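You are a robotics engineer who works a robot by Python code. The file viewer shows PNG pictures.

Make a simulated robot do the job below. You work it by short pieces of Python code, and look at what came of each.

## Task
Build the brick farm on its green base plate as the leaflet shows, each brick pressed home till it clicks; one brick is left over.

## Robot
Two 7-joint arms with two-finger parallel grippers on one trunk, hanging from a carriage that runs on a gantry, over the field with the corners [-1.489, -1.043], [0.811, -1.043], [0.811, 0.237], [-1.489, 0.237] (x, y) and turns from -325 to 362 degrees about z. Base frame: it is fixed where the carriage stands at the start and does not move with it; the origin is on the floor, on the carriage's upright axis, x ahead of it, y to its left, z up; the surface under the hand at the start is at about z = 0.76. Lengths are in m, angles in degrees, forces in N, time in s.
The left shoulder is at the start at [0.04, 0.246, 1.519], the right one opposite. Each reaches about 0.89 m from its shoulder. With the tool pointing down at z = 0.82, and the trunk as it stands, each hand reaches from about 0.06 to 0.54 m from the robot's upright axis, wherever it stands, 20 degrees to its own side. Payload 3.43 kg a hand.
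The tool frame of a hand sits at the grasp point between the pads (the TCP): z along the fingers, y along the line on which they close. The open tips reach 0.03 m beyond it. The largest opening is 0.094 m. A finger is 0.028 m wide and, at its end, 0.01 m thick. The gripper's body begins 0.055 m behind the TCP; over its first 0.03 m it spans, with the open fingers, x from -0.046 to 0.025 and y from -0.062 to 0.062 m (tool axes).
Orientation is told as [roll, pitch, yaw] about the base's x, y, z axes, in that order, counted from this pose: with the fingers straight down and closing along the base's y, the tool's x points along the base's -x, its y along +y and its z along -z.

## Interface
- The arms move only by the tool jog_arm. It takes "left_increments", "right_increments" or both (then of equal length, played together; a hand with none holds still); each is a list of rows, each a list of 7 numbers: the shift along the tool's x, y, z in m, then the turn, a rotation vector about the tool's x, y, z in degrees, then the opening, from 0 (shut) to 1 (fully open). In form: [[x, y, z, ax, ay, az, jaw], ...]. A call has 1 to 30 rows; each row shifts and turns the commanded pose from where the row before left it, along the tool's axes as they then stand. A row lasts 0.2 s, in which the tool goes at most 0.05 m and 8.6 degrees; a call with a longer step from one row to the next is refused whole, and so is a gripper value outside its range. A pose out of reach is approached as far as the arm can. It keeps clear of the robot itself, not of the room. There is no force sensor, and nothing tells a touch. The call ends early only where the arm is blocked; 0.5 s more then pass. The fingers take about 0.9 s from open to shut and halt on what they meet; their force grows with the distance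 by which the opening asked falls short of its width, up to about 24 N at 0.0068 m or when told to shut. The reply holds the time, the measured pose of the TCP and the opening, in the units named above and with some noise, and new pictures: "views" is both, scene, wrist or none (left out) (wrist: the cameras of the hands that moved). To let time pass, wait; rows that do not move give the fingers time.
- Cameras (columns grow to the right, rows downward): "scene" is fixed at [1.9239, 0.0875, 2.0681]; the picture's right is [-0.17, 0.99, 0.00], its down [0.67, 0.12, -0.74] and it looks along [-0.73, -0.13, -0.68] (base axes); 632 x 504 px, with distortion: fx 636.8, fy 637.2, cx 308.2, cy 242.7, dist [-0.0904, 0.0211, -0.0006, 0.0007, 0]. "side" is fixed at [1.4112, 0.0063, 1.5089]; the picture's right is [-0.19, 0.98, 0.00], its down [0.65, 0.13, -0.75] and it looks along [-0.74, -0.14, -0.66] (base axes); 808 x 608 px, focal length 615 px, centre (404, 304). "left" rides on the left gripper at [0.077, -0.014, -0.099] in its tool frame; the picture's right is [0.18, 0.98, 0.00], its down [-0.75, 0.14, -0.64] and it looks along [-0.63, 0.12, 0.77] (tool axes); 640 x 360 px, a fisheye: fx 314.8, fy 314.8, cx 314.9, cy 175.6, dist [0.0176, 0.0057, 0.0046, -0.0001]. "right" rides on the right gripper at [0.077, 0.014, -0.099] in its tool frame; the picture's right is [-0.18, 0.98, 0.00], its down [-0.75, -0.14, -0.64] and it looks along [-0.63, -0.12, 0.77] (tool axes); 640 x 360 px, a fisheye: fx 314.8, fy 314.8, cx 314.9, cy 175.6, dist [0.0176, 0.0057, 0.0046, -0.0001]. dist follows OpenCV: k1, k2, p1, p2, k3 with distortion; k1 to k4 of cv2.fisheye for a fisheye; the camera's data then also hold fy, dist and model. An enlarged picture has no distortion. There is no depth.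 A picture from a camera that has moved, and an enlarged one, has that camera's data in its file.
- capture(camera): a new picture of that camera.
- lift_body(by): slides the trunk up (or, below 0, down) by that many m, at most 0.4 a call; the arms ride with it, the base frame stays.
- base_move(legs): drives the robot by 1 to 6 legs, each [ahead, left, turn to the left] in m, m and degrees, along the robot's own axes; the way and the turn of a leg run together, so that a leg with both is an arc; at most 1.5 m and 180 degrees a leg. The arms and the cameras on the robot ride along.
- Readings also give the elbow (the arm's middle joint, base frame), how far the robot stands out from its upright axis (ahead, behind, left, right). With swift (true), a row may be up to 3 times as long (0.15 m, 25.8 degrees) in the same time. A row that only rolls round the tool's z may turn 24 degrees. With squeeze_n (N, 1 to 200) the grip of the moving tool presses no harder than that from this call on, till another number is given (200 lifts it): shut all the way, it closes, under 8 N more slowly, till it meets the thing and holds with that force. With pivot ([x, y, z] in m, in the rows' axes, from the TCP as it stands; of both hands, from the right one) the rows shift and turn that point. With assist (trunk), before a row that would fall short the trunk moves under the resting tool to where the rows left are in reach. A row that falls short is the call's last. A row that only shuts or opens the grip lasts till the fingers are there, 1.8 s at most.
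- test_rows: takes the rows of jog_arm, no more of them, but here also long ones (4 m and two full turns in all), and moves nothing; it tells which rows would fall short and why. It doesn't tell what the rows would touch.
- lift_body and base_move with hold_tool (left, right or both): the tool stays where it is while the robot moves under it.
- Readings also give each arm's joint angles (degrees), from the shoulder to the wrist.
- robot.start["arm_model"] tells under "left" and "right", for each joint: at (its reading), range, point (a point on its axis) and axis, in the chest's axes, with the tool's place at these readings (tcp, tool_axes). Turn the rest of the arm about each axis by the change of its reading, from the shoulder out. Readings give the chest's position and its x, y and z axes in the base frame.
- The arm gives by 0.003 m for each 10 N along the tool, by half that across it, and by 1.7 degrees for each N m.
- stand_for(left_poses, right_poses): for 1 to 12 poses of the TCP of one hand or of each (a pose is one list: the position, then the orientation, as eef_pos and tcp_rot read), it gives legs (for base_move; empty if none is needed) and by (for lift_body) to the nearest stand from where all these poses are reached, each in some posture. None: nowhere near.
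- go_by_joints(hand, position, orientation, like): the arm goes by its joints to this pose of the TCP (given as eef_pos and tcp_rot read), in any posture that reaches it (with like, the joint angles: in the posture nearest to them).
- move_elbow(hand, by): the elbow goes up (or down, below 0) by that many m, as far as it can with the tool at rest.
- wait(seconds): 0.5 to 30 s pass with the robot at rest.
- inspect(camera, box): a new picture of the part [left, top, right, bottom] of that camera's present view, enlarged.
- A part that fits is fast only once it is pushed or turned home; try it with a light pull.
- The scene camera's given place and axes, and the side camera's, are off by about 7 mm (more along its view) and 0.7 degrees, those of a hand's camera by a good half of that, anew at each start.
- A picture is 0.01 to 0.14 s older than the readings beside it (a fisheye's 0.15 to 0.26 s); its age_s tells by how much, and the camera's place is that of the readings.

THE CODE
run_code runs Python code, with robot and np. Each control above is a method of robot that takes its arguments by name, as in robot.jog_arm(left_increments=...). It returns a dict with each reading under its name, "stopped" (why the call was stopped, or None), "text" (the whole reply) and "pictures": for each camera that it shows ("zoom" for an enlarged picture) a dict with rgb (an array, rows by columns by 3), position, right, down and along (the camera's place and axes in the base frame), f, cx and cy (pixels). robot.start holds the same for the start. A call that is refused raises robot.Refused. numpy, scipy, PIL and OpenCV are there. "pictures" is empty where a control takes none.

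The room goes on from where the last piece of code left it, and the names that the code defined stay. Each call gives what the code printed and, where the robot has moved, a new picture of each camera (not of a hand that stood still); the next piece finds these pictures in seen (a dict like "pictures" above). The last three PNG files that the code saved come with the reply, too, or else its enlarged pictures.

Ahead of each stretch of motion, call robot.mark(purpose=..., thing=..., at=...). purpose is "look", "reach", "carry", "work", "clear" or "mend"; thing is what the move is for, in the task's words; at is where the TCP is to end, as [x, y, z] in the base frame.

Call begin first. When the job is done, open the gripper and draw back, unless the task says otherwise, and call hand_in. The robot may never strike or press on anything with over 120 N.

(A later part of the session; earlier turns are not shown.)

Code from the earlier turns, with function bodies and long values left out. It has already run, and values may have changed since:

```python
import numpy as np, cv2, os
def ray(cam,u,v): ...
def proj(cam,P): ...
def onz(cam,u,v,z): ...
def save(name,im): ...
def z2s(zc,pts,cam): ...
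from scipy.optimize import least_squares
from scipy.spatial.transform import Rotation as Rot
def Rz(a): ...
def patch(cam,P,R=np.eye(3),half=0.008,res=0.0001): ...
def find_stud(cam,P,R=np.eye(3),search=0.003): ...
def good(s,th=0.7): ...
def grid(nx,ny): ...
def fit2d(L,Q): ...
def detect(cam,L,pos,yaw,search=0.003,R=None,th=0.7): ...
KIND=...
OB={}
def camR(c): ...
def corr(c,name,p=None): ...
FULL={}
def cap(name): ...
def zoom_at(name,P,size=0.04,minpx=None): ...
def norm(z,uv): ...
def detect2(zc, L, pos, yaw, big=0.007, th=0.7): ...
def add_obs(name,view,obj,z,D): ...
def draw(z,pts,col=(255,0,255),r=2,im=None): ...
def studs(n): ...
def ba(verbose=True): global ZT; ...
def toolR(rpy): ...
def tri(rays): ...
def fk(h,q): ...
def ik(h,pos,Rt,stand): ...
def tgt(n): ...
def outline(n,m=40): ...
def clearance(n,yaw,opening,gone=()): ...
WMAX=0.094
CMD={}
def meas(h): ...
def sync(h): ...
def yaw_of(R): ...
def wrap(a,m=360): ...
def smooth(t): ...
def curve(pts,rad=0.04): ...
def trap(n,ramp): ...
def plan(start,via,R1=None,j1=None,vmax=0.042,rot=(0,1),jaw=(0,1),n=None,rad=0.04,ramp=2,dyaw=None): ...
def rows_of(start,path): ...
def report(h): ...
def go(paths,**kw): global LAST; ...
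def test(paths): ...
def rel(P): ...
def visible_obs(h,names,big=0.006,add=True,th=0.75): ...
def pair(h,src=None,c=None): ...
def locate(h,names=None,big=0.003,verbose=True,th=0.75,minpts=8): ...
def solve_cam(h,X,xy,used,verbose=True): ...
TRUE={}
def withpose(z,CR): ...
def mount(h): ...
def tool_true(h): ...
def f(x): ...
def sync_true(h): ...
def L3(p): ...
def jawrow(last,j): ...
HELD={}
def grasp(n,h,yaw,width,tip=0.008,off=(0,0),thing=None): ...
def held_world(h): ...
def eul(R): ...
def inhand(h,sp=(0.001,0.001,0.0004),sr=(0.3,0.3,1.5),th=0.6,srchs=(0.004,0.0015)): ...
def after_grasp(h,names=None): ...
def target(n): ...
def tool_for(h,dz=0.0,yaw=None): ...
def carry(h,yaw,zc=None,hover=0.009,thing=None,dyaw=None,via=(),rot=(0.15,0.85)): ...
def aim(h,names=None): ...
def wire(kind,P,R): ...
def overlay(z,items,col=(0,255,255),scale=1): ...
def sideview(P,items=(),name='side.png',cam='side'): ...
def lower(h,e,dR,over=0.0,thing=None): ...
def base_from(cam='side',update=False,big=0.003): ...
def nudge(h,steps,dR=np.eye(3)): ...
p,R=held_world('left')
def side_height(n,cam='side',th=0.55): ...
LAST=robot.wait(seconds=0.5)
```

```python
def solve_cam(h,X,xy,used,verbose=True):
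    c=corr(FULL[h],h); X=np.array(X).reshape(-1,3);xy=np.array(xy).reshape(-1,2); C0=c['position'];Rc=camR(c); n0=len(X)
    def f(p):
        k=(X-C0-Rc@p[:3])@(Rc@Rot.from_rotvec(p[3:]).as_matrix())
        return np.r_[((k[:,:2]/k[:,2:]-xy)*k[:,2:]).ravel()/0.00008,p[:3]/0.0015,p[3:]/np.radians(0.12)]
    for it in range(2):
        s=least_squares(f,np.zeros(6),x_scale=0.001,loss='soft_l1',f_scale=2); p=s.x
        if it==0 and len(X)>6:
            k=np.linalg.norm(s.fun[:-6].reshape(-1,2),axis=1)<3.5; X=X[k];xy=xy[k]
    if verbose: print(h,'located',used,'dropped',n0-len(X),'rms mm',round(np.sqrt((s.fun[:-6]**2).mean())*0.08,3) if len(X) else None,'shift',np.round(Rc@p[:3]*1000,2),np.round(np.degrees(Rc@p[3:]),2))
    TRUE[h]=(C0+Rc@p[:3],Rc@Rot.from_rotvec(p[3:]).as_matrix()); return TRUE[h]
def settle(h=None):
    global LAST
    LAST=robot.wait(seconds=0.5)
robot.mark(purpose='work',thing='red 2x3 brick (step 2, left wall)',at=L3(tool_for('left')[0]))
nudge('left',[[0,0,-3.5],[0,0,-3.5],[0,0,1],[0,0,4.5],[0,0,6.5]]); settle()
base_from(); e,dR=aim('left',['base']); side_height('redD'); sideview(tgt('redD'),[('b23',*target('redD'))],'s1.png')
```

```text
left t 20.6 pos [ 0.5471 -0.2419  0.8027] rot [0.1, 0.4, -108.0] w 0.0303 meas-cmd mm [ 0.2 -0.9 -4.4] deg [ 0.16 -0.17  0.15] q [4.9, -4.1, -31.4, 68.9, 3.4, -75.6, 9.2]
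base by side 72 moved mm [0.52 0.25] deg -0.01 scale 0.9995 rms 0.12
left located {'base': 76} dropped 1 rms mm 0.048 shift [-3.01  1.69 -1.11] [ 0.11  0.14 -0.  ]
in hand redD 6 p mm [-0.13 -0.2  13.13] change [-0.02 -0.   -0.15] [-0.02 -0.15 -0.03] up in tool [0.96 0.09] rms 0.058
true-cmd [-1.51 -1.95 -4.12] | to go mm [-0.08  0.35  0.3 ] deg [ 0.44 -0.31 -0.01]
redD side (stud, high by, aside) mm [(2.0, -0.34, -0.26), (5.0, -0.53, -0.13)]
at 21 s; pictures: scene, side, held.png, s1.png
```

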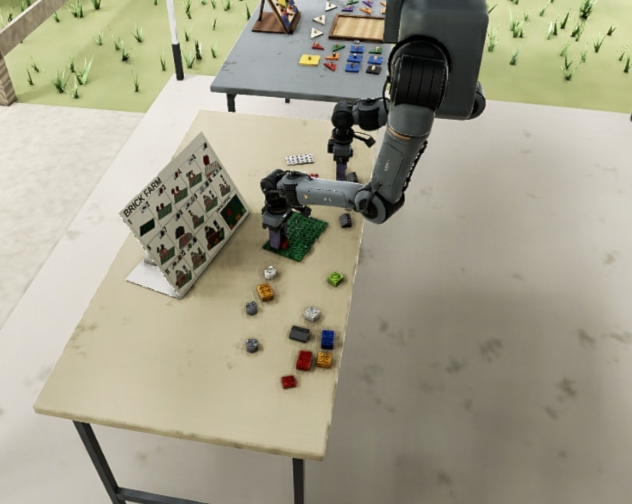

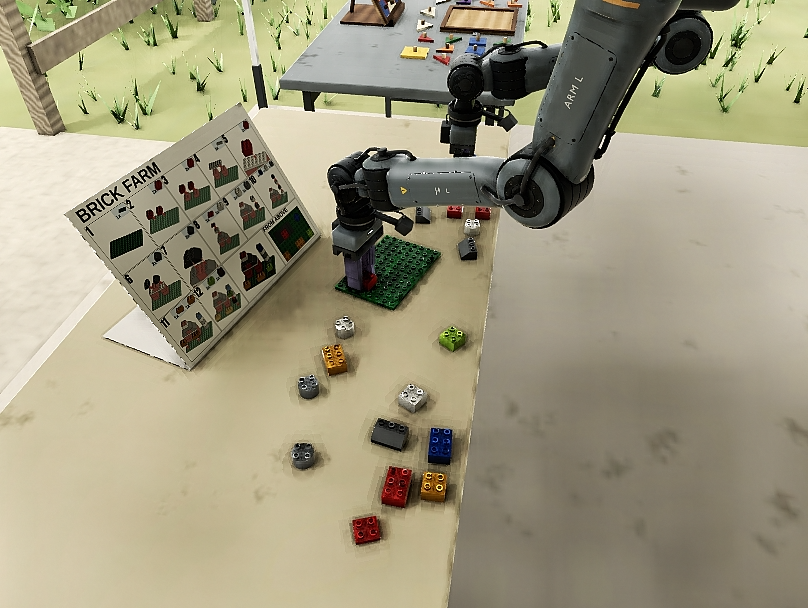

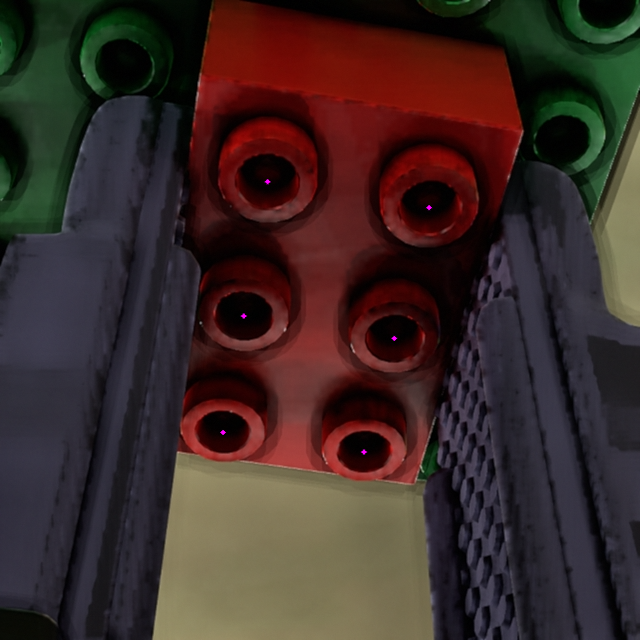

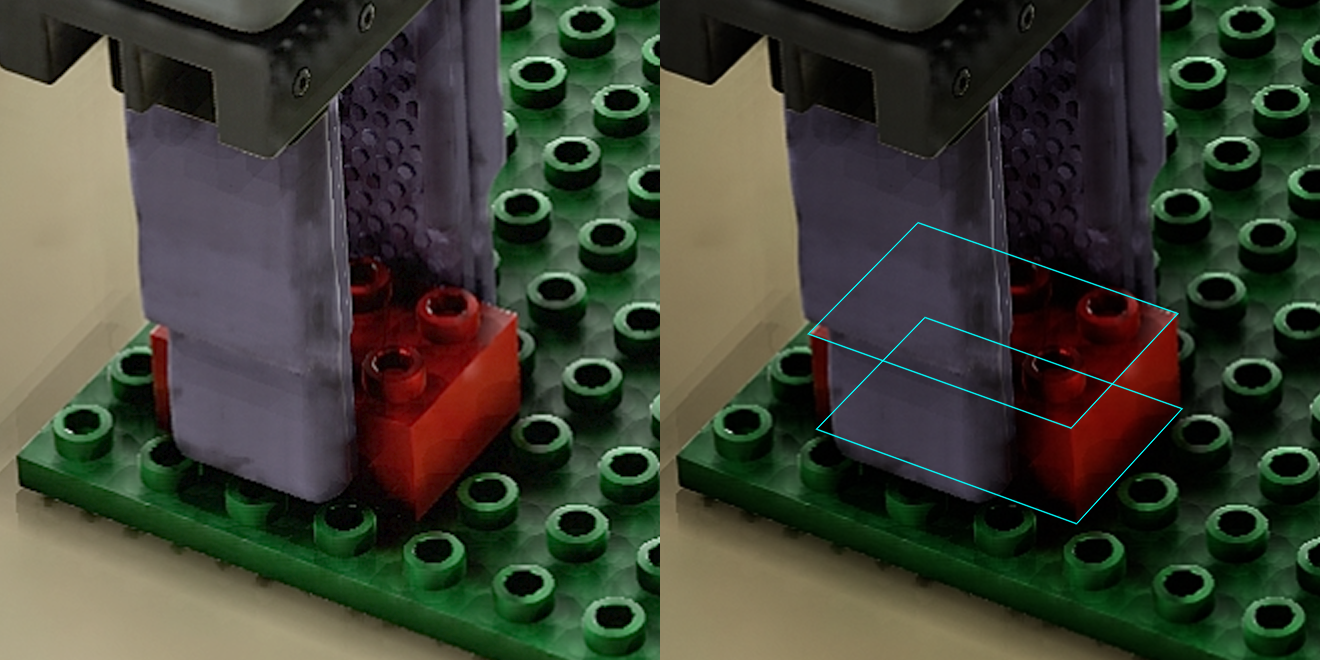

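```python
def pullcheck(h,statics):
    locate(h,['base']); Cb,Rb=TRUE[h]; pb,Rtb=tool_true(h)
    locate(h,statics,big=0.004); Cs,Rs=TRUE[h]; ps,Rts=tool_true(h)
    M=Rs@Rb.T; o=OB['base']; corners=o['pos']+np.array([[88,-56,0],[88,56,0],[-88,56,0],[-88,-56,0]])/1000@Rz(o['yaw']).T
    print('tool true-cmd',np.round((ps-CMD[h]['p'])*1000,2),'plate under tool moved',np.round((ps-pb)*1000,2),'tilt',eul(M),'corners up',np.round(((corners-Cb)@M.T+Cs-corners)[:,2]*1000,2))
    TRUE[h]=(Cb,Rb)
pullcheck('left',['whiteRB','or23','lime','slB','slC'])
visible_obs('right',['base','redB','slB','slA','redA'],0.004,add=False); 
pullcheck('right',['redB','slB','slA','redA','slC','whiteRA','brownR'])
```

```text
left located {'base': 76} dropped 1 rms mm 0.048 shift [-3.01  1.69 -1.11] [ 0.1   0.14 -0.  ]
left located {'whiteRB': 4, 'or23': 4} dropped 0 rms mm 0.024 shift [-1.92  2.4  -0.5 ] [0.05 0.08 0.07]
tool true-cmd [-0.21 -1.35 -3.44] plate under tool moved [1.3  0.59 0.67] tilt [-0.06 -0.06  0.07] corners up [0.72 0.65 0.43 0.5 ]
right base 73 [2.9 0.4 0. ]
right redB 6 [0.9 0.1 0. ]
right slB 3 [0.9 0.1 0. ]
right slA 3 [0.7 0.2 0. ]
right redA 4 [ 0.7 -0.   0. ]
right located {'base': 72} dropped 0 rms mm 0.048 shift [-1.75 -0.75 -0.33] [ 0.    0.08 -0.05]
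right located {'redB': 6, 'slB': 3, 'slA': 3, 'redA': 4, 'slC': 3, 'whiteRA': 3, 'brownR': 4} dropped 0 rms mm 0.033 shift [-1.   -0.35 -0.21] [ 0.02 -0.05 -0.02]
tool true-cmd [-0.24  0.06 -1.04] plate under tool moved [1.   0.43 0.07] tilt [ 0.02 -0.13  0.03] corners up [0.67 0.79 0.42 0.31]
at 21 s; pictures: 304_zoom.png, 305_zoom.png, 306_zoom.png
```

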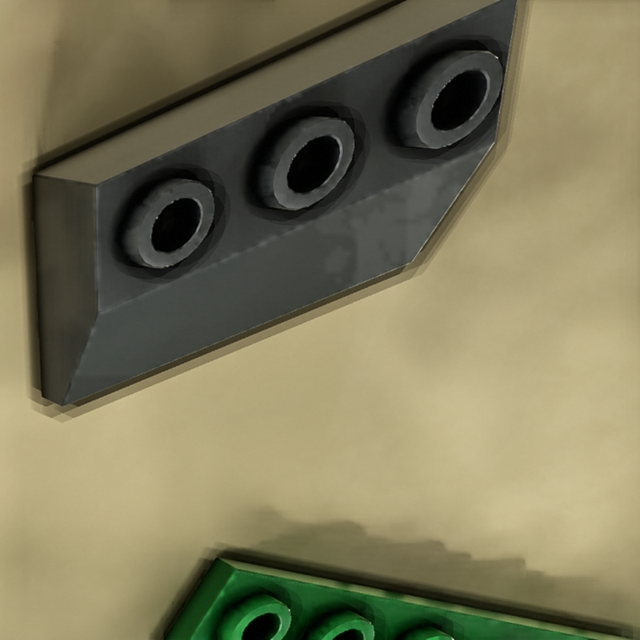

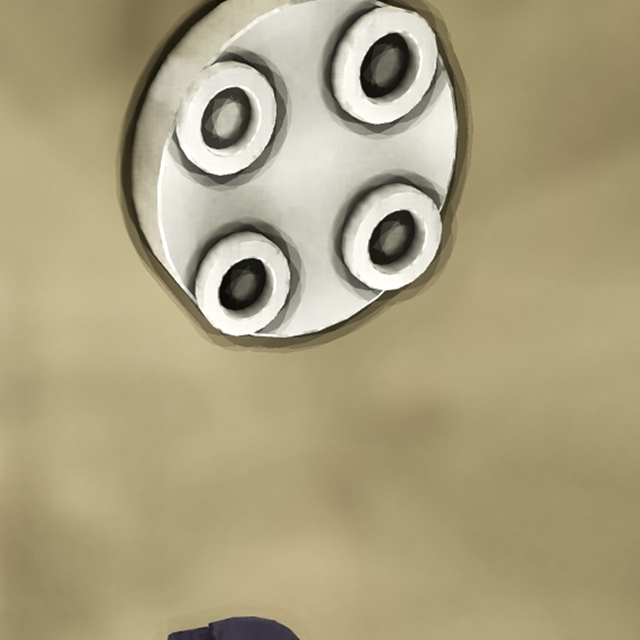

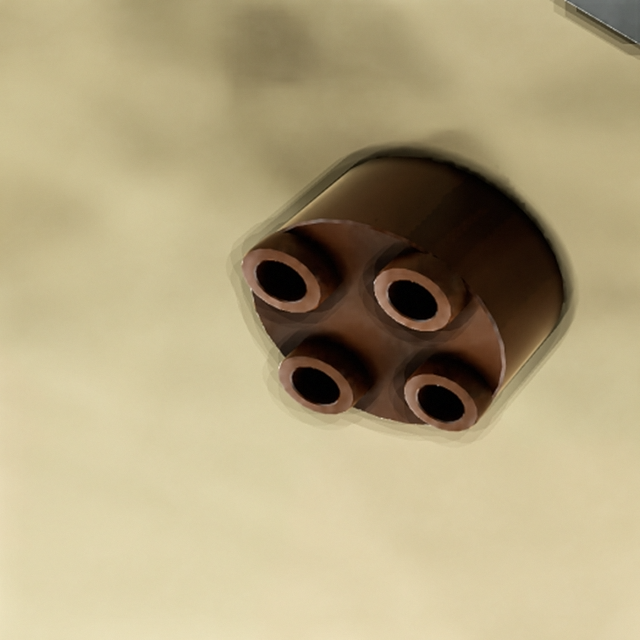

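```python
PLACED=[]
def release(h,down=0.0025,extra=0.009,thing=None):
    H=HELD[h]; c=CMD[h]; P=c['p']-[0,0,down]
    robot.mark(purpose='clear',thing=thing or H['n'],at=L3(P))
    q=dict(p=P,R=c['R'],j=c['j']); go({h:[q]+jawrow(q,(H['width']+extra)/WMAX)}); PLACED.append(H['n']); HELD[h]=None
def reach(h,n,yaw,opening,zc=None,zpre=0.855,thing=None,dyaw=None,via=(),off=(0,0),rot=(0.2,0.9)):
    o=OB[n]; P=np.r_[o['pos'][:2],zpre]+Rz(o['yaw'])@[*off,0]; p0=CMD[h]['p']; zc=max(p0[2]+0.055,zpre+0.02) if zc is None else zc
    robot.mark(purpose='reach',thing=thing or n,at=L3(P))
    path=plan(CMD[h],[[*p0[:2],zc],*via,[*P[:2],max(zpre+0.025,min(zc,zpre+0.05))],P],toolR([0,0,yaw]),opening/WMAX,rot=rot,jaw=(0.3,0.8),dyaw=dyaw,rad=0.05)
    r=robot.test_rows(**{h+'_increments':rows_of(CMD[h],path[:30])})
    print(len(path),'rows',r['text'],'yaw',round(yaw_of(CMD[h]['R']),1),'->',round(yaw,1))
    if 'short' in r['text']: raise RuntimeError('reach')
    go({h:path})
def statics(): return [k for k in OB if k!='base' and not OB[k].get('moved')]
def after_grasp(h,names=None):
    settle(); locate(h,names or statics(),big=0.004); pair(h); p,R=tool_true(h); H=HELD[h]; o=OB[H['n']]
    print('true-cmd',np.round((p-CMD[h]['p'])*1000,2),eul(R@CMD[h]['R'].T))
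    H['p']=R.T@(o['pos']-p); H['R']=R.T@Rz(o['yaw'])
    inhand(h,sp=(0.001,0.001,0.00015),sr=(0.15,0.15,2)); H['p0'],H['R0']=H['p'].copy(),H['R'].copy()
def aim(h,names=('base',),big=0.004,**kw):
    locate(h,list(names),big=big); pair(h); H=HELD[h]
    if 'p0' in H: H['p'],H['R']=H['p0'].copy(),H['R0'].copy()
    inhand(h,**kw); p,R=tool_true(h); P,Rt=tool_for(h)
    b,Rb=held_world(h); e=tgt(H['n'])-b; dR=Rt@R.T
    print('true-cmd',np.round((p-CMD[h]['p'])*1000,2),'| to go mm',np.round(e*1000,2),'deg',eul(dR))
    return e,dR
release('left',thing='red 2x3 brick (step 2, left wall)'); settle(); base_from(update=True); side_height('redD')
reach('left','redE',OB['redE']['yaw']-180,0.058,thing='red 2x3 brick (step 3, left wall)')
locate('right',statics()); sync_true('right')
grasp('redB','right',OB['redB']['yaw']-180,0.048,tip=0.0085,thing='red 2x3 brick (step 2, right wall)')
after_grasp('right')
base_from(update=False); side_height('redD')
```

```text
left t 21.9 pos [ 0.5457 -0.2412  0.8015] rot [0.1, 0.4, -108.0] w 0.0407 meas-cmd mm [-1.2 -0.2 -3.1] deg [ 0.16 -0.17  0.15] q [4.9, -4.1, -31.5, 68.8, 3.5, -75.4, 9.3]
base by side 72 moved mm [1.06 1.22] deg 0.04 scale 1.0002 rms 0.08
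redD side (stud, high by, aside) mm [(1.0, 0.02, 0.06), (2.0, 0.02, -0.04), (5.0, 0.08, -0.09)]
15 rows every row is in reach yaw -108.1 -> -91.5
left t 26.3 pos [ 0.9606 -0.0909  0.8524] rot [-0.1, -0.1, -91.3] w 0.0574 meas-cmd mm [-1.3  0.3 -2.6] deg [-0.1  0.1  0.2] q [-12.8, -11.0, 45.6, 100.2, -14.9, -83.1, -34.1]
right located {'blueR': 4, 'brownR': 4, 'redA': 4, 'redB': 6, 'slA': 3, 'slB': 3, 'slC': 3, 'whiteRA': 3} dropped 0 rms mm 0.041 shift [-1.04 -0.5  -0.28] [ 0.   -0.07 -0.02]
right true-cmd mm [-0.26 -0.13 -1.28] deg [ 0.06  0.01 -0.01]
right t 28.6 pos [ 0.2621 -0.0998  0.7963] rot [-0.2, 0.2, -88.7] w 0.0468 meas-cmd mm [ 0.2 -0.2 -2.2] deg [ 0.2   0.2  -0.07] q [-28.0, -1.0, 1.3, 98.9, 1.4, -71.1, -3.2]
right located {'brownR': 4, 'slA': 3, 'whiteRA': 3} dropped 0 rms mm 0.028 shift [-0.64  0.17  0.31] [ 0.07 -0.03  0.06]
true-cmd [ 0.07  0.45 -0.06] [ 0.09  0.15 -0.07]
in hand redB 6 p mm [-0.62 -0.14 14.75] change [-0.15 -0.1   0.01] [-0.02 -0.05  0.27] up in tool [ 0.15 -0.17] rms 0.048
base by side 82 moved mm [0.03 0.  ] deg -0.0 scale 1.0003 rms 0.08
redD side (stud, high by, aside) mm [(0.0, -0.1, -0.05), (1.0, 0.02, 0.03), (2.0, -0.04, -0.01), (3.0, 0.03, 0.01), (4.0, 0.07, 0.07), (5.0, 0.1, -0.04)]
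at 29 s; pictures: scene, right, left, side, held.png
```

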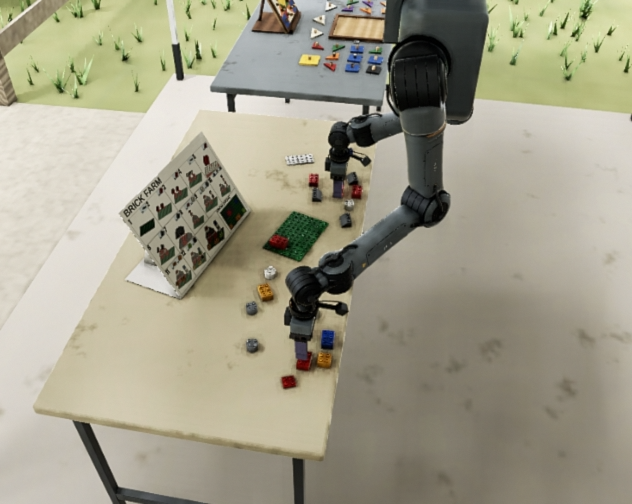

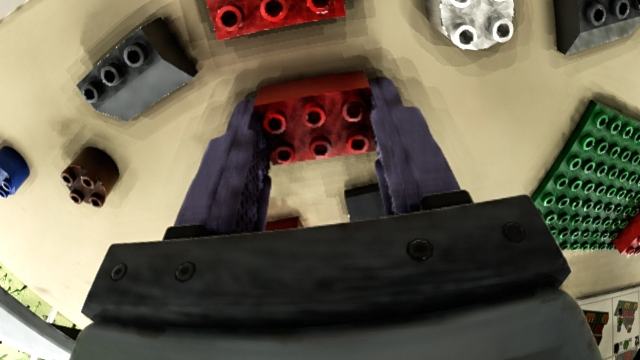

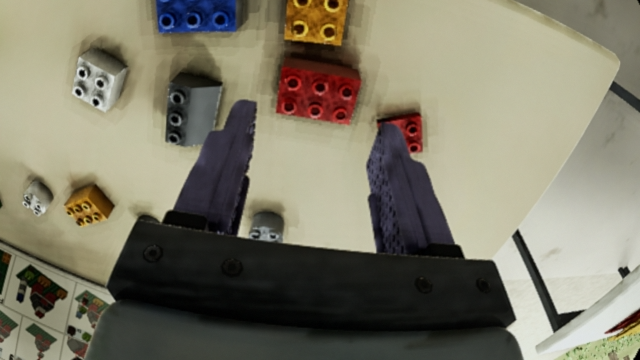

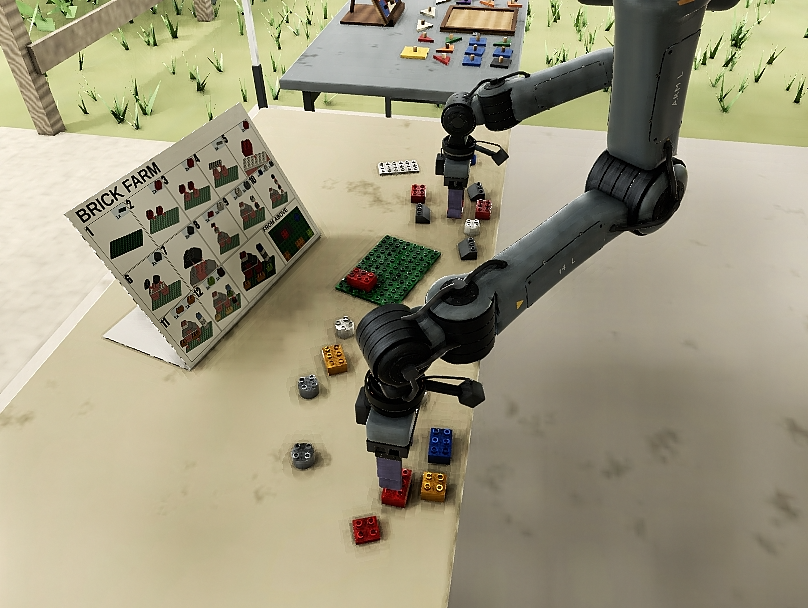

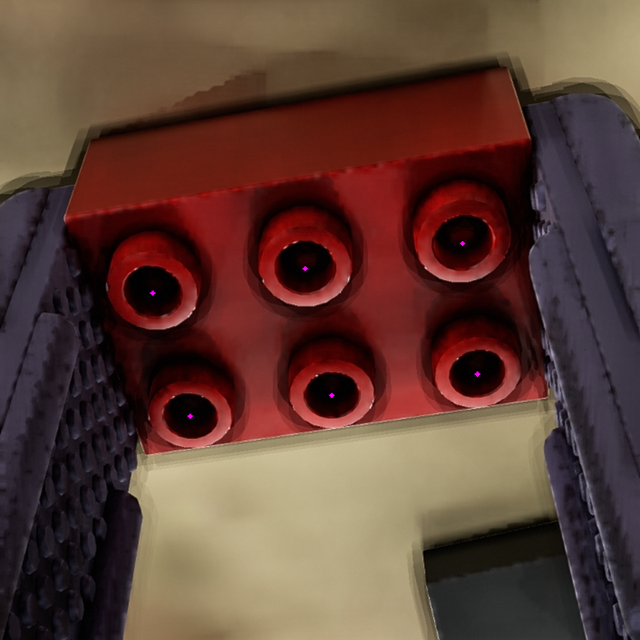

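```python
TH='red 2x3 brick (step 2, right wall)'
carry('right',-18,hover=0.008,thing=TH)
locate('right',['base']); p0_,_=tool_true('right'); settle()
e,dR=aim('right'); print('crept',np.round((tool_true('right')[0]-p0_)*1000,2))
```

```text
14 rows every row is in reach yaw -88.6 -> -17.9
right t 32.3 pos [ 0.4873 -0.2214  0.8139] rot [-0.1, 0.3, -18.1] w 0.0464 meas-cmd mm [ 2.4 -0.5  1. ] deg [ 0.11  0.12 -0.19] q [4.2, 1.3, -35.1, 74.8, -14.4, -77.2, -21.9]
right located {'base': 43} dropped 1 rms mm 0.043 shift [ 1.35  0.05 -0.33] [0.07 0.17 0.01]
right located {'base': 43} dropped 0 rms mm 0.054 shift [ 1.82  0.08 -0.35] [ 0.05  0.08 -0.01]
in hand redB 6 p mm [-0.51 -0.1  14.73] change [ 0.12  0.04 -0.01] [-0.03 -0.25 -0.09] up in tool [ 0.4 -0.2] rms 0.059
true-cmd [ 1.44 -0.15  1.31] | to go mm [-1.3   0.05 -9.32] deg [-0.07  0.1   0.12]
crept [0.02 0.06 0.03]
at 33 s; pictures: scene, right, side, held.png
```

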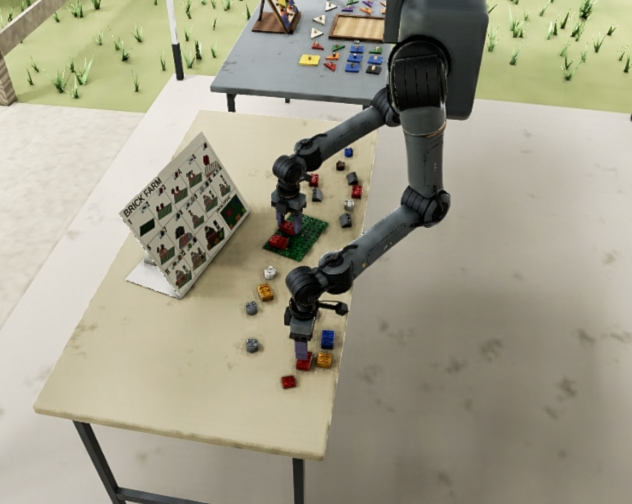

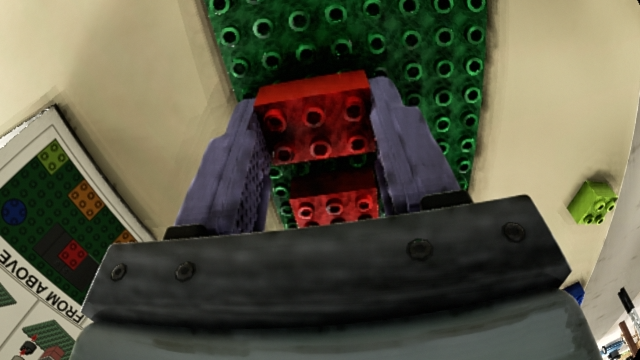

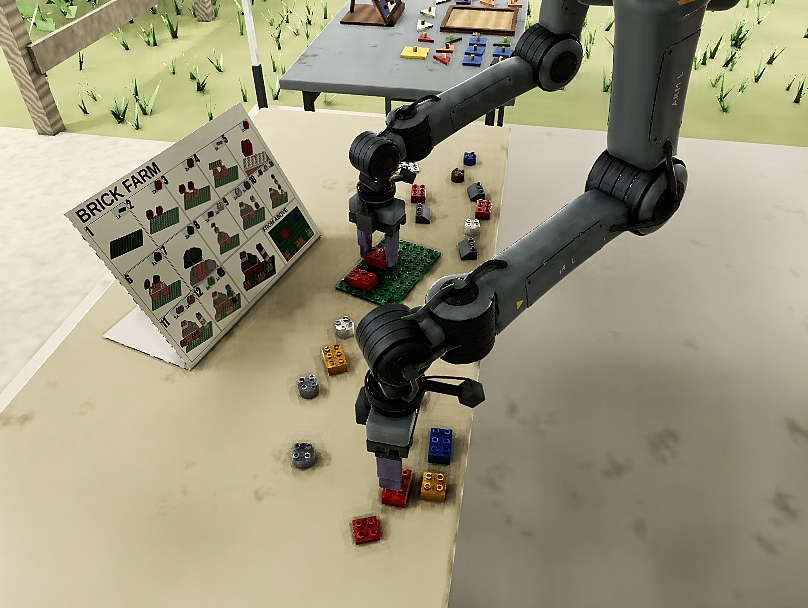

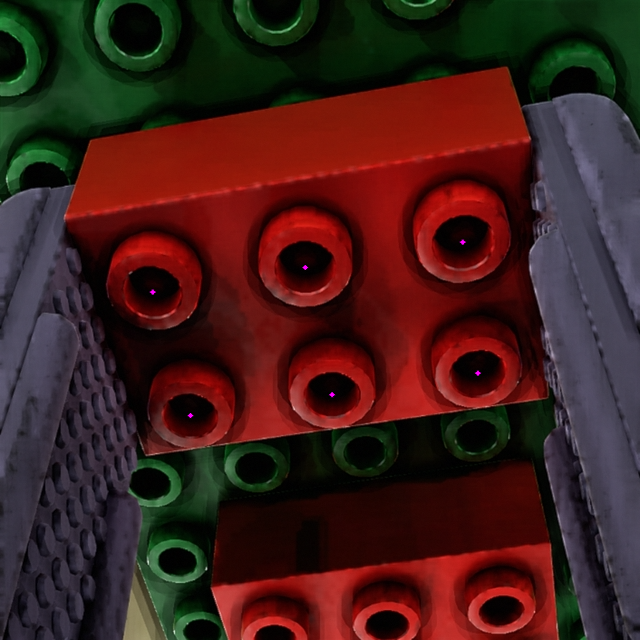

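```python
HIST=[]
def approach(h,e,dR,above=0.0053,gain=0.7,thing=None):
    c=CMD[h]; d=np.array([gain*e[0],gain*e[1],min(0,e[2]+above)]); rv=Rot.from_matrix(dR).as_rotvec()
    rv[np.abs(rv)<np.radians(0.3)]=0; dR=Rot.from_rotvec(rv).as_matrix(); H=HELD[h]
    P=c['p']+d+c['R']@H['p']-dR@c['R']@H['p']
    robot.mark(purpose='carry',thing=thing or H['n'],at=L3(P))
    b0=held_world(h)[0]
    go({h:[dict(p=c['p']+(P-c['p'])*[0.7,0.7,0.5],R=dR@c['R'],j=c['j']),dict(p=P,R=dR@c['R'],j=c['j'])]}); settle()
    e2,dR2=aim(h); HIST.append((h,H['n'],d*1000,(e-e2)*1000)); print('commanded',np.round(d*1000,2),'got',np.round((e-e2)*1000,2)); return e2,dR2
e,dR=approach('right',e,dR,thing=TH)
```

```text
right t 33.5 pos [ 0.4847 -0.2205  0.8081] rot [-0.1, 0.3, -18.1] w 0.0464 meas-cmd mm [ 0.7  0.4 -0.7] deg [ 0.11  0.12 -0.19] q [4.4, 1.3, -35.2, 73.7, -14.3, -76.4, -21.9]
right located {'base': 41} dropped 0 rms mm 0.056 shift [ 1.67  0.19 -0.49] [0.08 0.16 0.06]
in hand redB 6 p mm [-0.51 -0.1  14.73] change [ 0.12  0.04 -0.01] [-0.03 -0.24 -0.09] up in tool [ 0.39 -0.2 ] rms 0.057
true-cmd [ 1.22 -0.13  0.34] | to go mm [-0.17 -0.   -4.33] deg [-0.05  0.1   0.12]
commanded [-0.91  0.03 -4.02] got [-1.13  0.05 -4.99]
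at 34 s; pictures: scene, right, side, held.png
```

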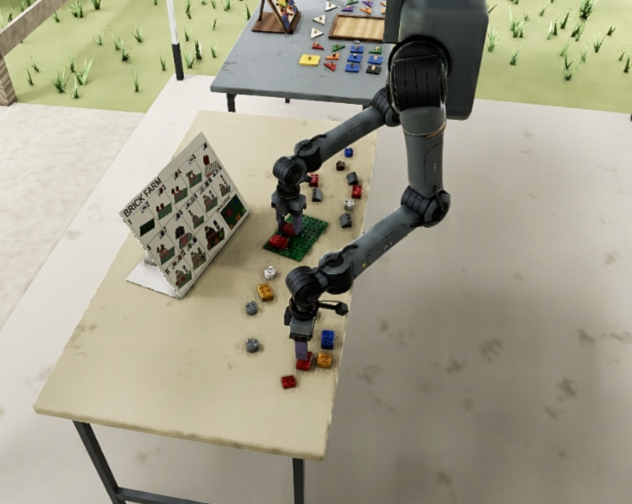

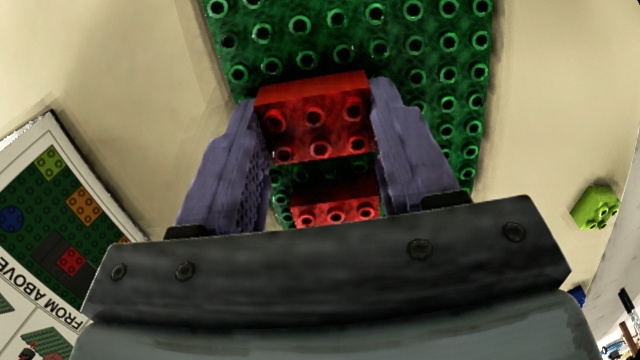

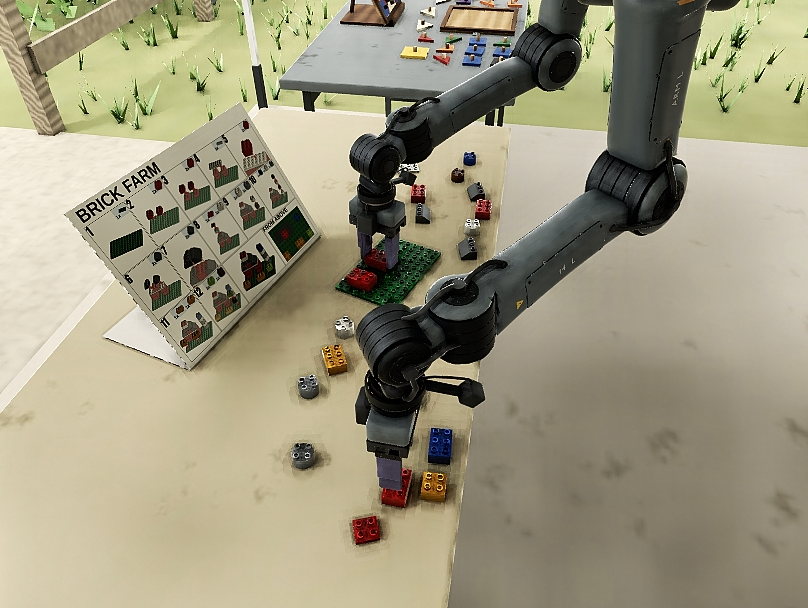

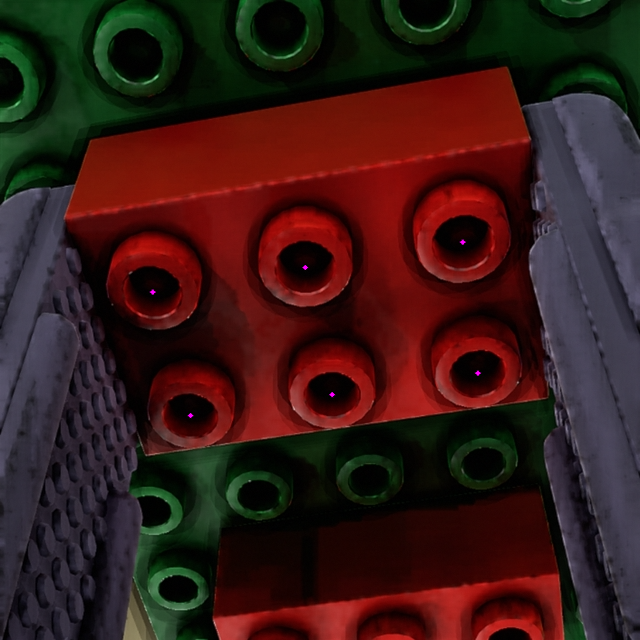

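```python
def press(h,e,over=0.008,thing=None,**kw):
    c=CMD[h]; H=HELD[h]; d=np.array([0.7*e[0],0.7*e[1],e[2]]); H['seat']=c['p']+d
    robot.mark(purpose='work',thing=thing or H['n'],at=L3(tool_true(h)[0]+e))
    D=-e[2]+over; n=max(3,int(np.ceil(D/0.003)))
    go({h:[dict(p=c['p']+[d[0],d[1],-D*(k+1)/n],R=c['R'],j=c['j']) for k in range(n)]}); settle()
    return aim(h,**kw)
def pull(h,up=0.0032,thing=None,stat=None,**kw):
    c=CMD[h]; H=HELD[h]; P=H['seat']+[0,0,up]
    robot.mark(purpose='work',thing=thing or H['n'],at=L3(P))
    go({h:[dict(p=c['p']+(P-c['p'])*s,R=c['R'],j=c['j']) for s in(0.4,0.75,1)]}); settle()
    r=aim(h,**kw); pullcheck(h,stat or statics()); return r
e,dR=press('right',e,thing=TH); base_from(); side_height('redB')
```

```text
right t 35.3 pos [ 0.4861 -0.2213  0.8019] rot [0.1, 0.3, -18.1] w 0.0471 meas-cmd mm [ 2.2 -0.4  5.4] deg [ 0.3   0.06 -0.19] q [4.8, 1.0, -35.2, 72.3, -14.3, -75.5, -22.0]
right located {'base': 41} dropped 0 rms mm 0.041 shift [ 0.58 -0.24 -0.51] [-0.02  0.07  0.14]
in hand redB 6 p mm [-0.53 -0.05 14.33] change [ 0.1   0.09 -0.42] [-0.04 -0.24 -0.24] up in tool [ 0.39 -0.2 ] rms 0.049
true-cmd [ 1.52 -0.37  7.53] | to go mm [-0.4   0.14  0.41] deg [-0.28  0.15 -0.19]
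base by side 54 moved mm [-0.21 -0.25] deg -0.11 scale 1.0005 rms 0.09
redB side (stud, high by, aside) mm [(0.0, 0.29, 0.09), (1.0, 0.22, 0.22), (3.0, 0.13, 0.07), (4.0, 0.23, 0.17), (5.0, 0.14, 0.23)]
at 36 s; pictures: scene, right, side, held.png
```

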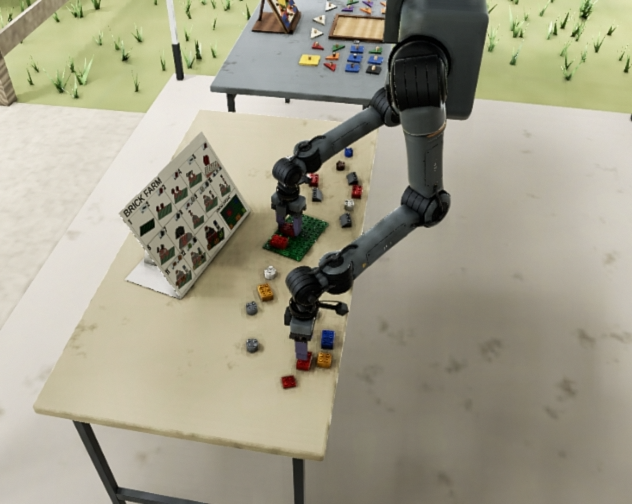

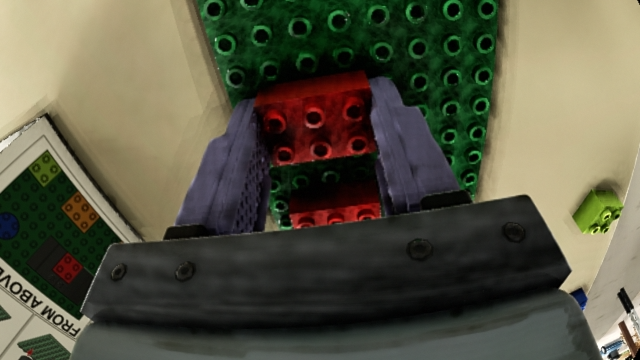

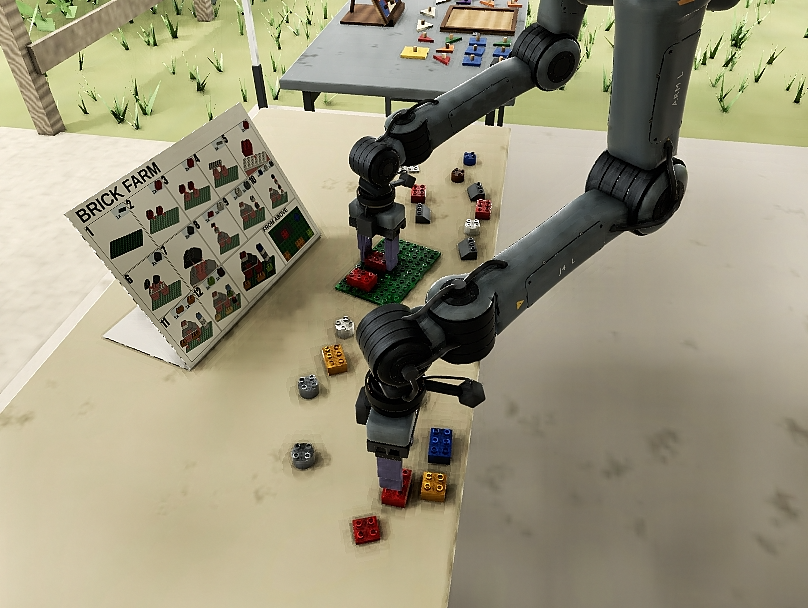

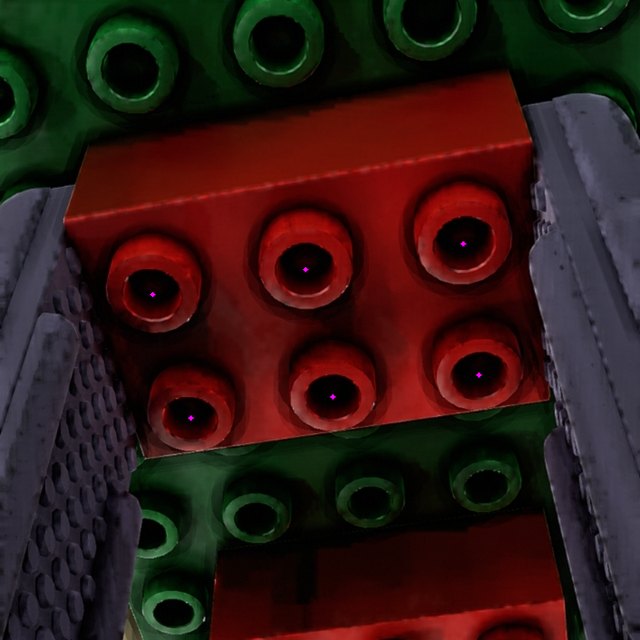

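```python
e,dR=pull('right',thing=TH)
```

```text
right t 36.6 pos [ 0.4828 -0.2206  0.806 ] rot [-0.2, 0.4, -18.1] w 0.0462 meas-cmd mm [-1.1  0.3 -1.7] deg [ 0.05  0.25 -0.19] q [4.3, 1.6, -35.1, 73.6, -14.4, -76.0, -21.9]
right located {'base': 38} dropped 0 rms mm 0.047 shift [ 3.37 -1.32 -3.4 ] [0.21 0.12 0.16]
in hand redB 6 p mm [-0.53 -0.07 14.34] change [ 0.09  0.07 -0.41] [ 0.03 -0.27 -0.18] up in tool [ 0.42 -0.14] rms 0.056
true-cmd [ 1.55 -0.23 -3.61] | to go mm [-0.42  0.05  0.36] deg [-0.12  0.12 -0.13]
right located {'base': 38} dropped 0 rms mm 0.047 shift [ 3.38 -1.32 -3.39] [0.21 0.12 0.16]
right located {'lime': 4} dropped 0 rms mm 0.013 shift [ 0.39 -0.43 -0.99] [-0.02  0.04 -0.01]
tool true-cmd [-1.4   0.1  -0.99] plate under tool moved [-2.95  0.34  2.62] tilt [-0.22 -0.08 -0.17] corners up [2.95 2.58 2.13 2.49]
at 37 s; pictures: scene, side, held.png
```

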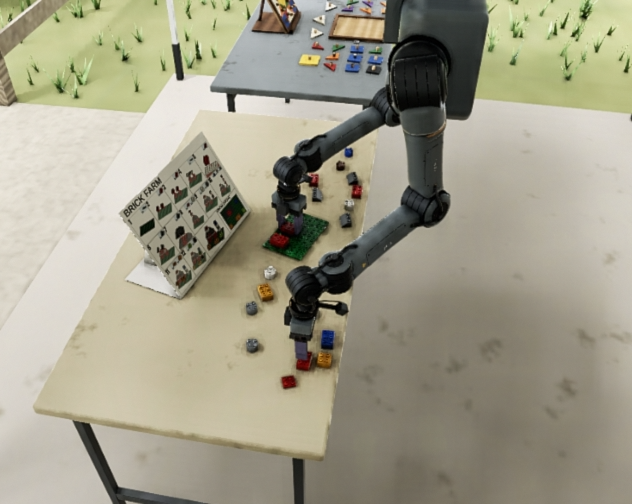

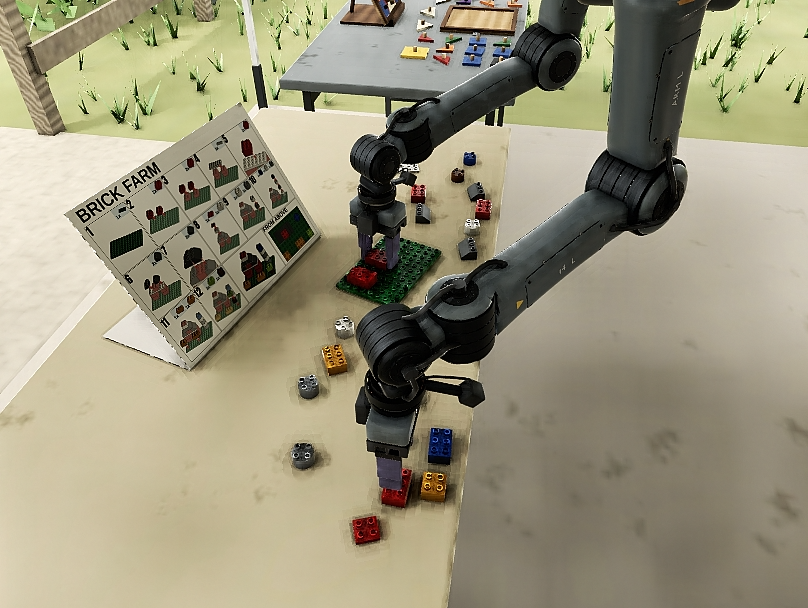

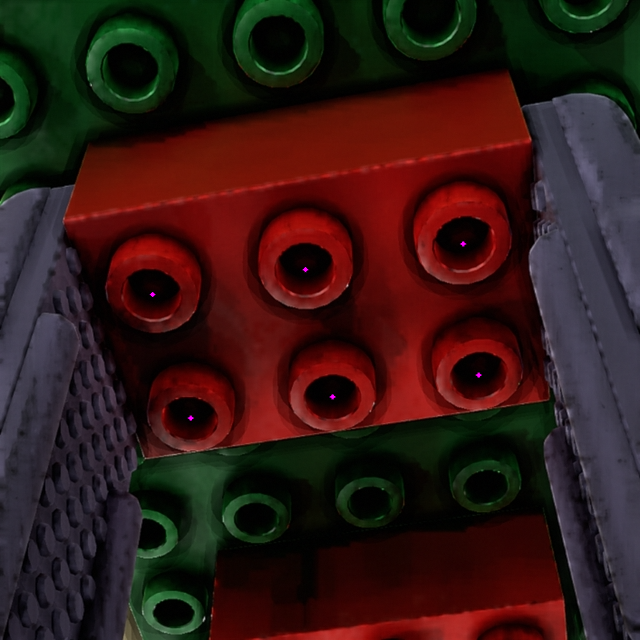

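```python
def release(h,extra=0.009,thing=None):
    H=HELD[h]; c=CMD[h]; P=H['seat']+[0,0,0.0002]
    robot.mark(purpose='clear',thing=thing or H['n'],at=L3(P))
    q=dict(p=P,R=c['R'],j=c['j']); go({h:[q]+jawrow(q,(H['width']+extra)/WMAX)}); PLACED.append(H['n']); HELD[h]=None
release('right',thing=TH)
reach('right','redC',OB['redC']['yaw']-180,0.058,thing='red 2x3 brick (step 3, right wall)')
base_from(update=True,big=0.005); side_height('redB'); side_height('redD')
TH='red 2x3 brick (step 3, left wall)'
locate('left',statics(),big=0.004); sync_true('left')
grasp('redE','left',OB['redE']['yaw']-180,0.048,tip=0.0085,thing=TH); after_grasp('left')
carry('left',-18,hover=0.009,thing=TH); settle(); e,dR=aim('left')
```

```text
right t 38.0 pos [ 0.4832 -0.2212  0.8036] rot [-0.2, 0.3, -17.6] w 0.0563 meas-cmd mm [-0.7 -0.3 -1.1] deg [0.02 0.15 0.31] q [4.6, 1.5, -35.4, 72.8, -14.4, -75.5, -22.1]
14 rows every row is in reach yaw -17.9 -> -89.5
right t 41.4 pos [ 0.2556 -0.0403  0.8542] rot [0.0, 0.0, -89.5] w 0.0579 meas-cmd mm [ 0.2 -1.7 -0.8] deg [ 0.    0.   -0.01] q [-41.0, -2.9, 3.5, 115.2, -0.5, -74.1, -3.6]
base by side 67 moved mm [-1.62  0.57] deg 0.37 scale 1.0005 rms 0.09
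redB side (stud, high by, aside) mm [(0.0, 0.03, -0.07), (1.0, 0.01, -0.05), (2.0, 0.01, -0.04), (3.0, 0.02, -0.03), (4.0, -0.0, -0.03), (5.0, -0.01, 0.02)]
redD side (stud, high by, aside) mm [(0.0, -0.05, 0.09), (1.0, 0.03, -0.03), (2.0, 0.09, -0.02), (3.0, 0.05, -0.01), (4.0, 0.09, 0.02), (5.0, 0.1, -0.05)]
left located {'whiteRB': 4, 'or23': 6, 'white22': 4, 'greyRB': 2, 'slD': 3, 'blue23': 6, 'redE': 6, 'or22': 4, 'rplate': 2} dropped 1 rms mm 0.036 shift [-1.43  1.14 -0.58] [-0.06  0.07 -0.  ]
left true-cmd mm [-1.09  0.17 -1.5 ] deg [-0.16  0.12  0.23]
left t 43.3 pos [ 0.9643 -0.0921  0.7975] rot [0.2, 0.3, -91.7] w 0.0465 meas-cmd mm [ 2.4 -0.9 -1. ] deg [ 0.29 -0.21 -0.2 ] q [-12.8, -6.6, 42.0, 88.6, -12.8, -74.4, -32.7]
left located {'white22': 4, 'slD': 3, 'blue23': 6, 'or22': 4} dropped 0 rms mm 0.041 shift [-2.22  1.95 -1.85] [ 0.02  0.06 -0.04]
true-cmd [ 1.87 -0.5  -0.31] [ 0.26 -0.11 -0.18]
in hand redE 6 p mm [ 0.28 -0.18 14.52] change [-0.1   1.73  0.03] [-0.   -0.02  0.11] up in tool [0.28 0.1 ] rms 0.033
15 rows every row is in reach yaw -91.5 -> -17.8
left t 47.7 pos [ 0.5451 -0.2369  0.8309] rot [0.2, 0.3, -18.0] w 0.0465 meas-cmd mm [-0.2  3.3 -1.9] deg [ 0.1  -0.01 -0.2 ] q [2.0, -7.6, -31.5, 74.4, 27.8, -79.0, 75.5]
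left located {'base': 46} dropped 2 rms mm 0.041 shift [-0.39 -0.12 -1.34] [0.02 0.04 0.12]
in hand redE 6 p mm [ 0.29 -0.19 14.74] change [ 0.   -0.01  0.22] [-0.01 -0.14  0.09] up in tool [0.42 0.09] rms 0.055
true-cmd [-0.36  3.03 -0.66] | to go mm [ 0.34 -3.07 -8.12] deg [-0.16  0.22  0.27]
at 48 s; pictures: scene, right, left, side, held.png
```

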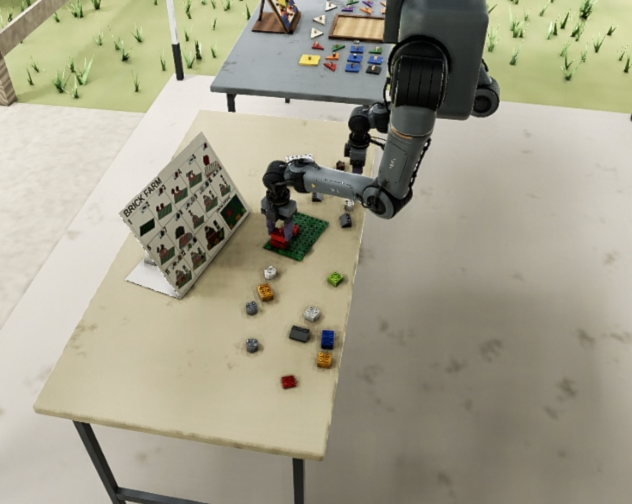

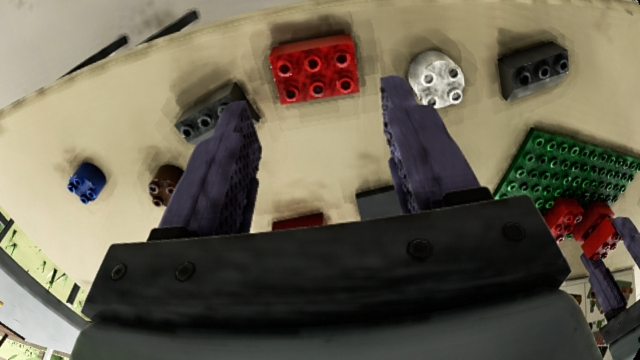

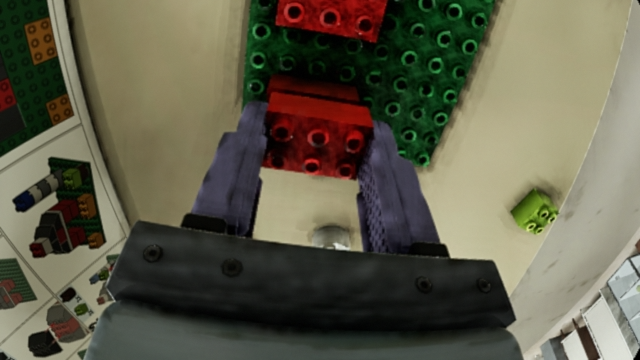

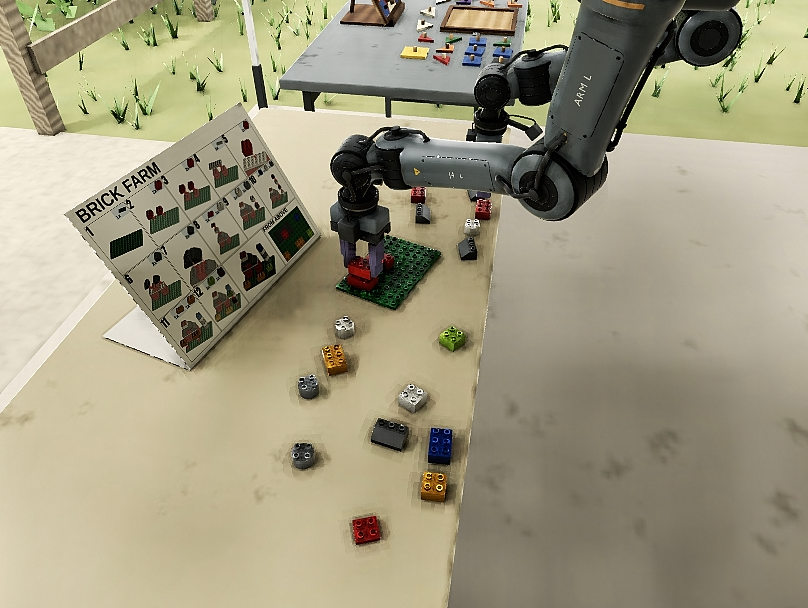

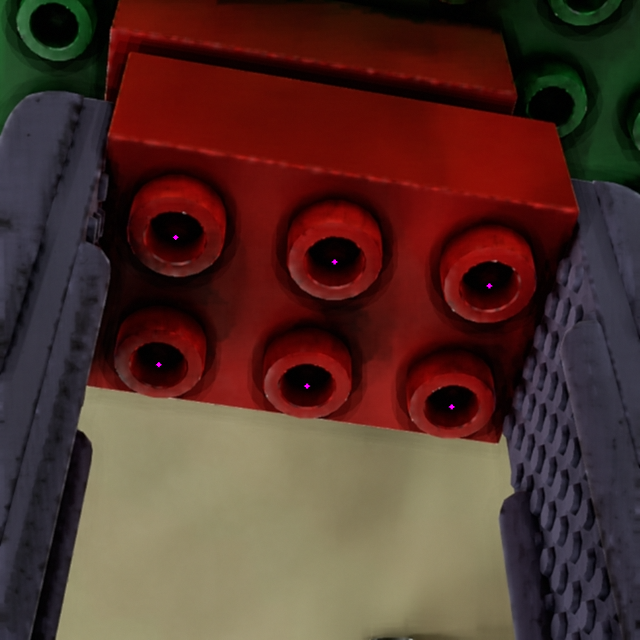

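```python
def soft_sync(h,gp=0.5,gr=0.35):
    p,R=tool_true(h); c=CMD[h]; rv=Rot.from_matrix(R@c['R'].T).as_rotvec()
    print(h,'true-cmd mm',np.round((p-c['p'])*1000,2),'deg',np.round(np.degrees(rv),2))
    CMD[h]=dict(p=c['p']+gp*(p-c['p']),R=Rot.from_rotvec(gr*rv).as_matrix()@c['R'],j=c['j'])
soft_sync('left',0.6,0.8)
e,dR=approach('left',e,dR,above=0.0056,gain=0.9,thing=TH)
if np.hypot(*e[:2])<0.0005:
    e,dR=press('left',e,thing=TH); side_height('redE')
```

```text
left true-cmd mm [-0.36  3.03 -0.66] deg [ 0.19 -0.08 -0.17]
left t 48.9 pos [ 0.5451 -0.2423  0.8294] rot [0.2, 0.1, -18.0] w 0.0465 meas-cmd mm [-0.3 -1.1 -0.5] deg [-0.11 -0.14 -0.06] q [2.5, -8.0, -30.7, 73.2, 27.3, -78.4, 75.3]
left located {'base': 46} dropped 2 rms mm 0.044 shift [-1.77  0.58 -0.8 ] [0.   0.03 0.06]
in hand redE 6 p mm [ 0.24 -0.17 14.81] change [-0.05  0.01  0.29] [-0.01 -0.14  0.08] up in tool [0.42 0.09] rms 0.056
true-cmd [ 0.22  0.13 -0.44] | to go mm [-0.38  0.79 -5.36] deg [-0.07  0.18  0.25]
commanded [ 0.31 -2.77 -2.52] got [ 0.72 -3.87 -2.76]
at 49 s; pictures: scene, left, side, held.png
```

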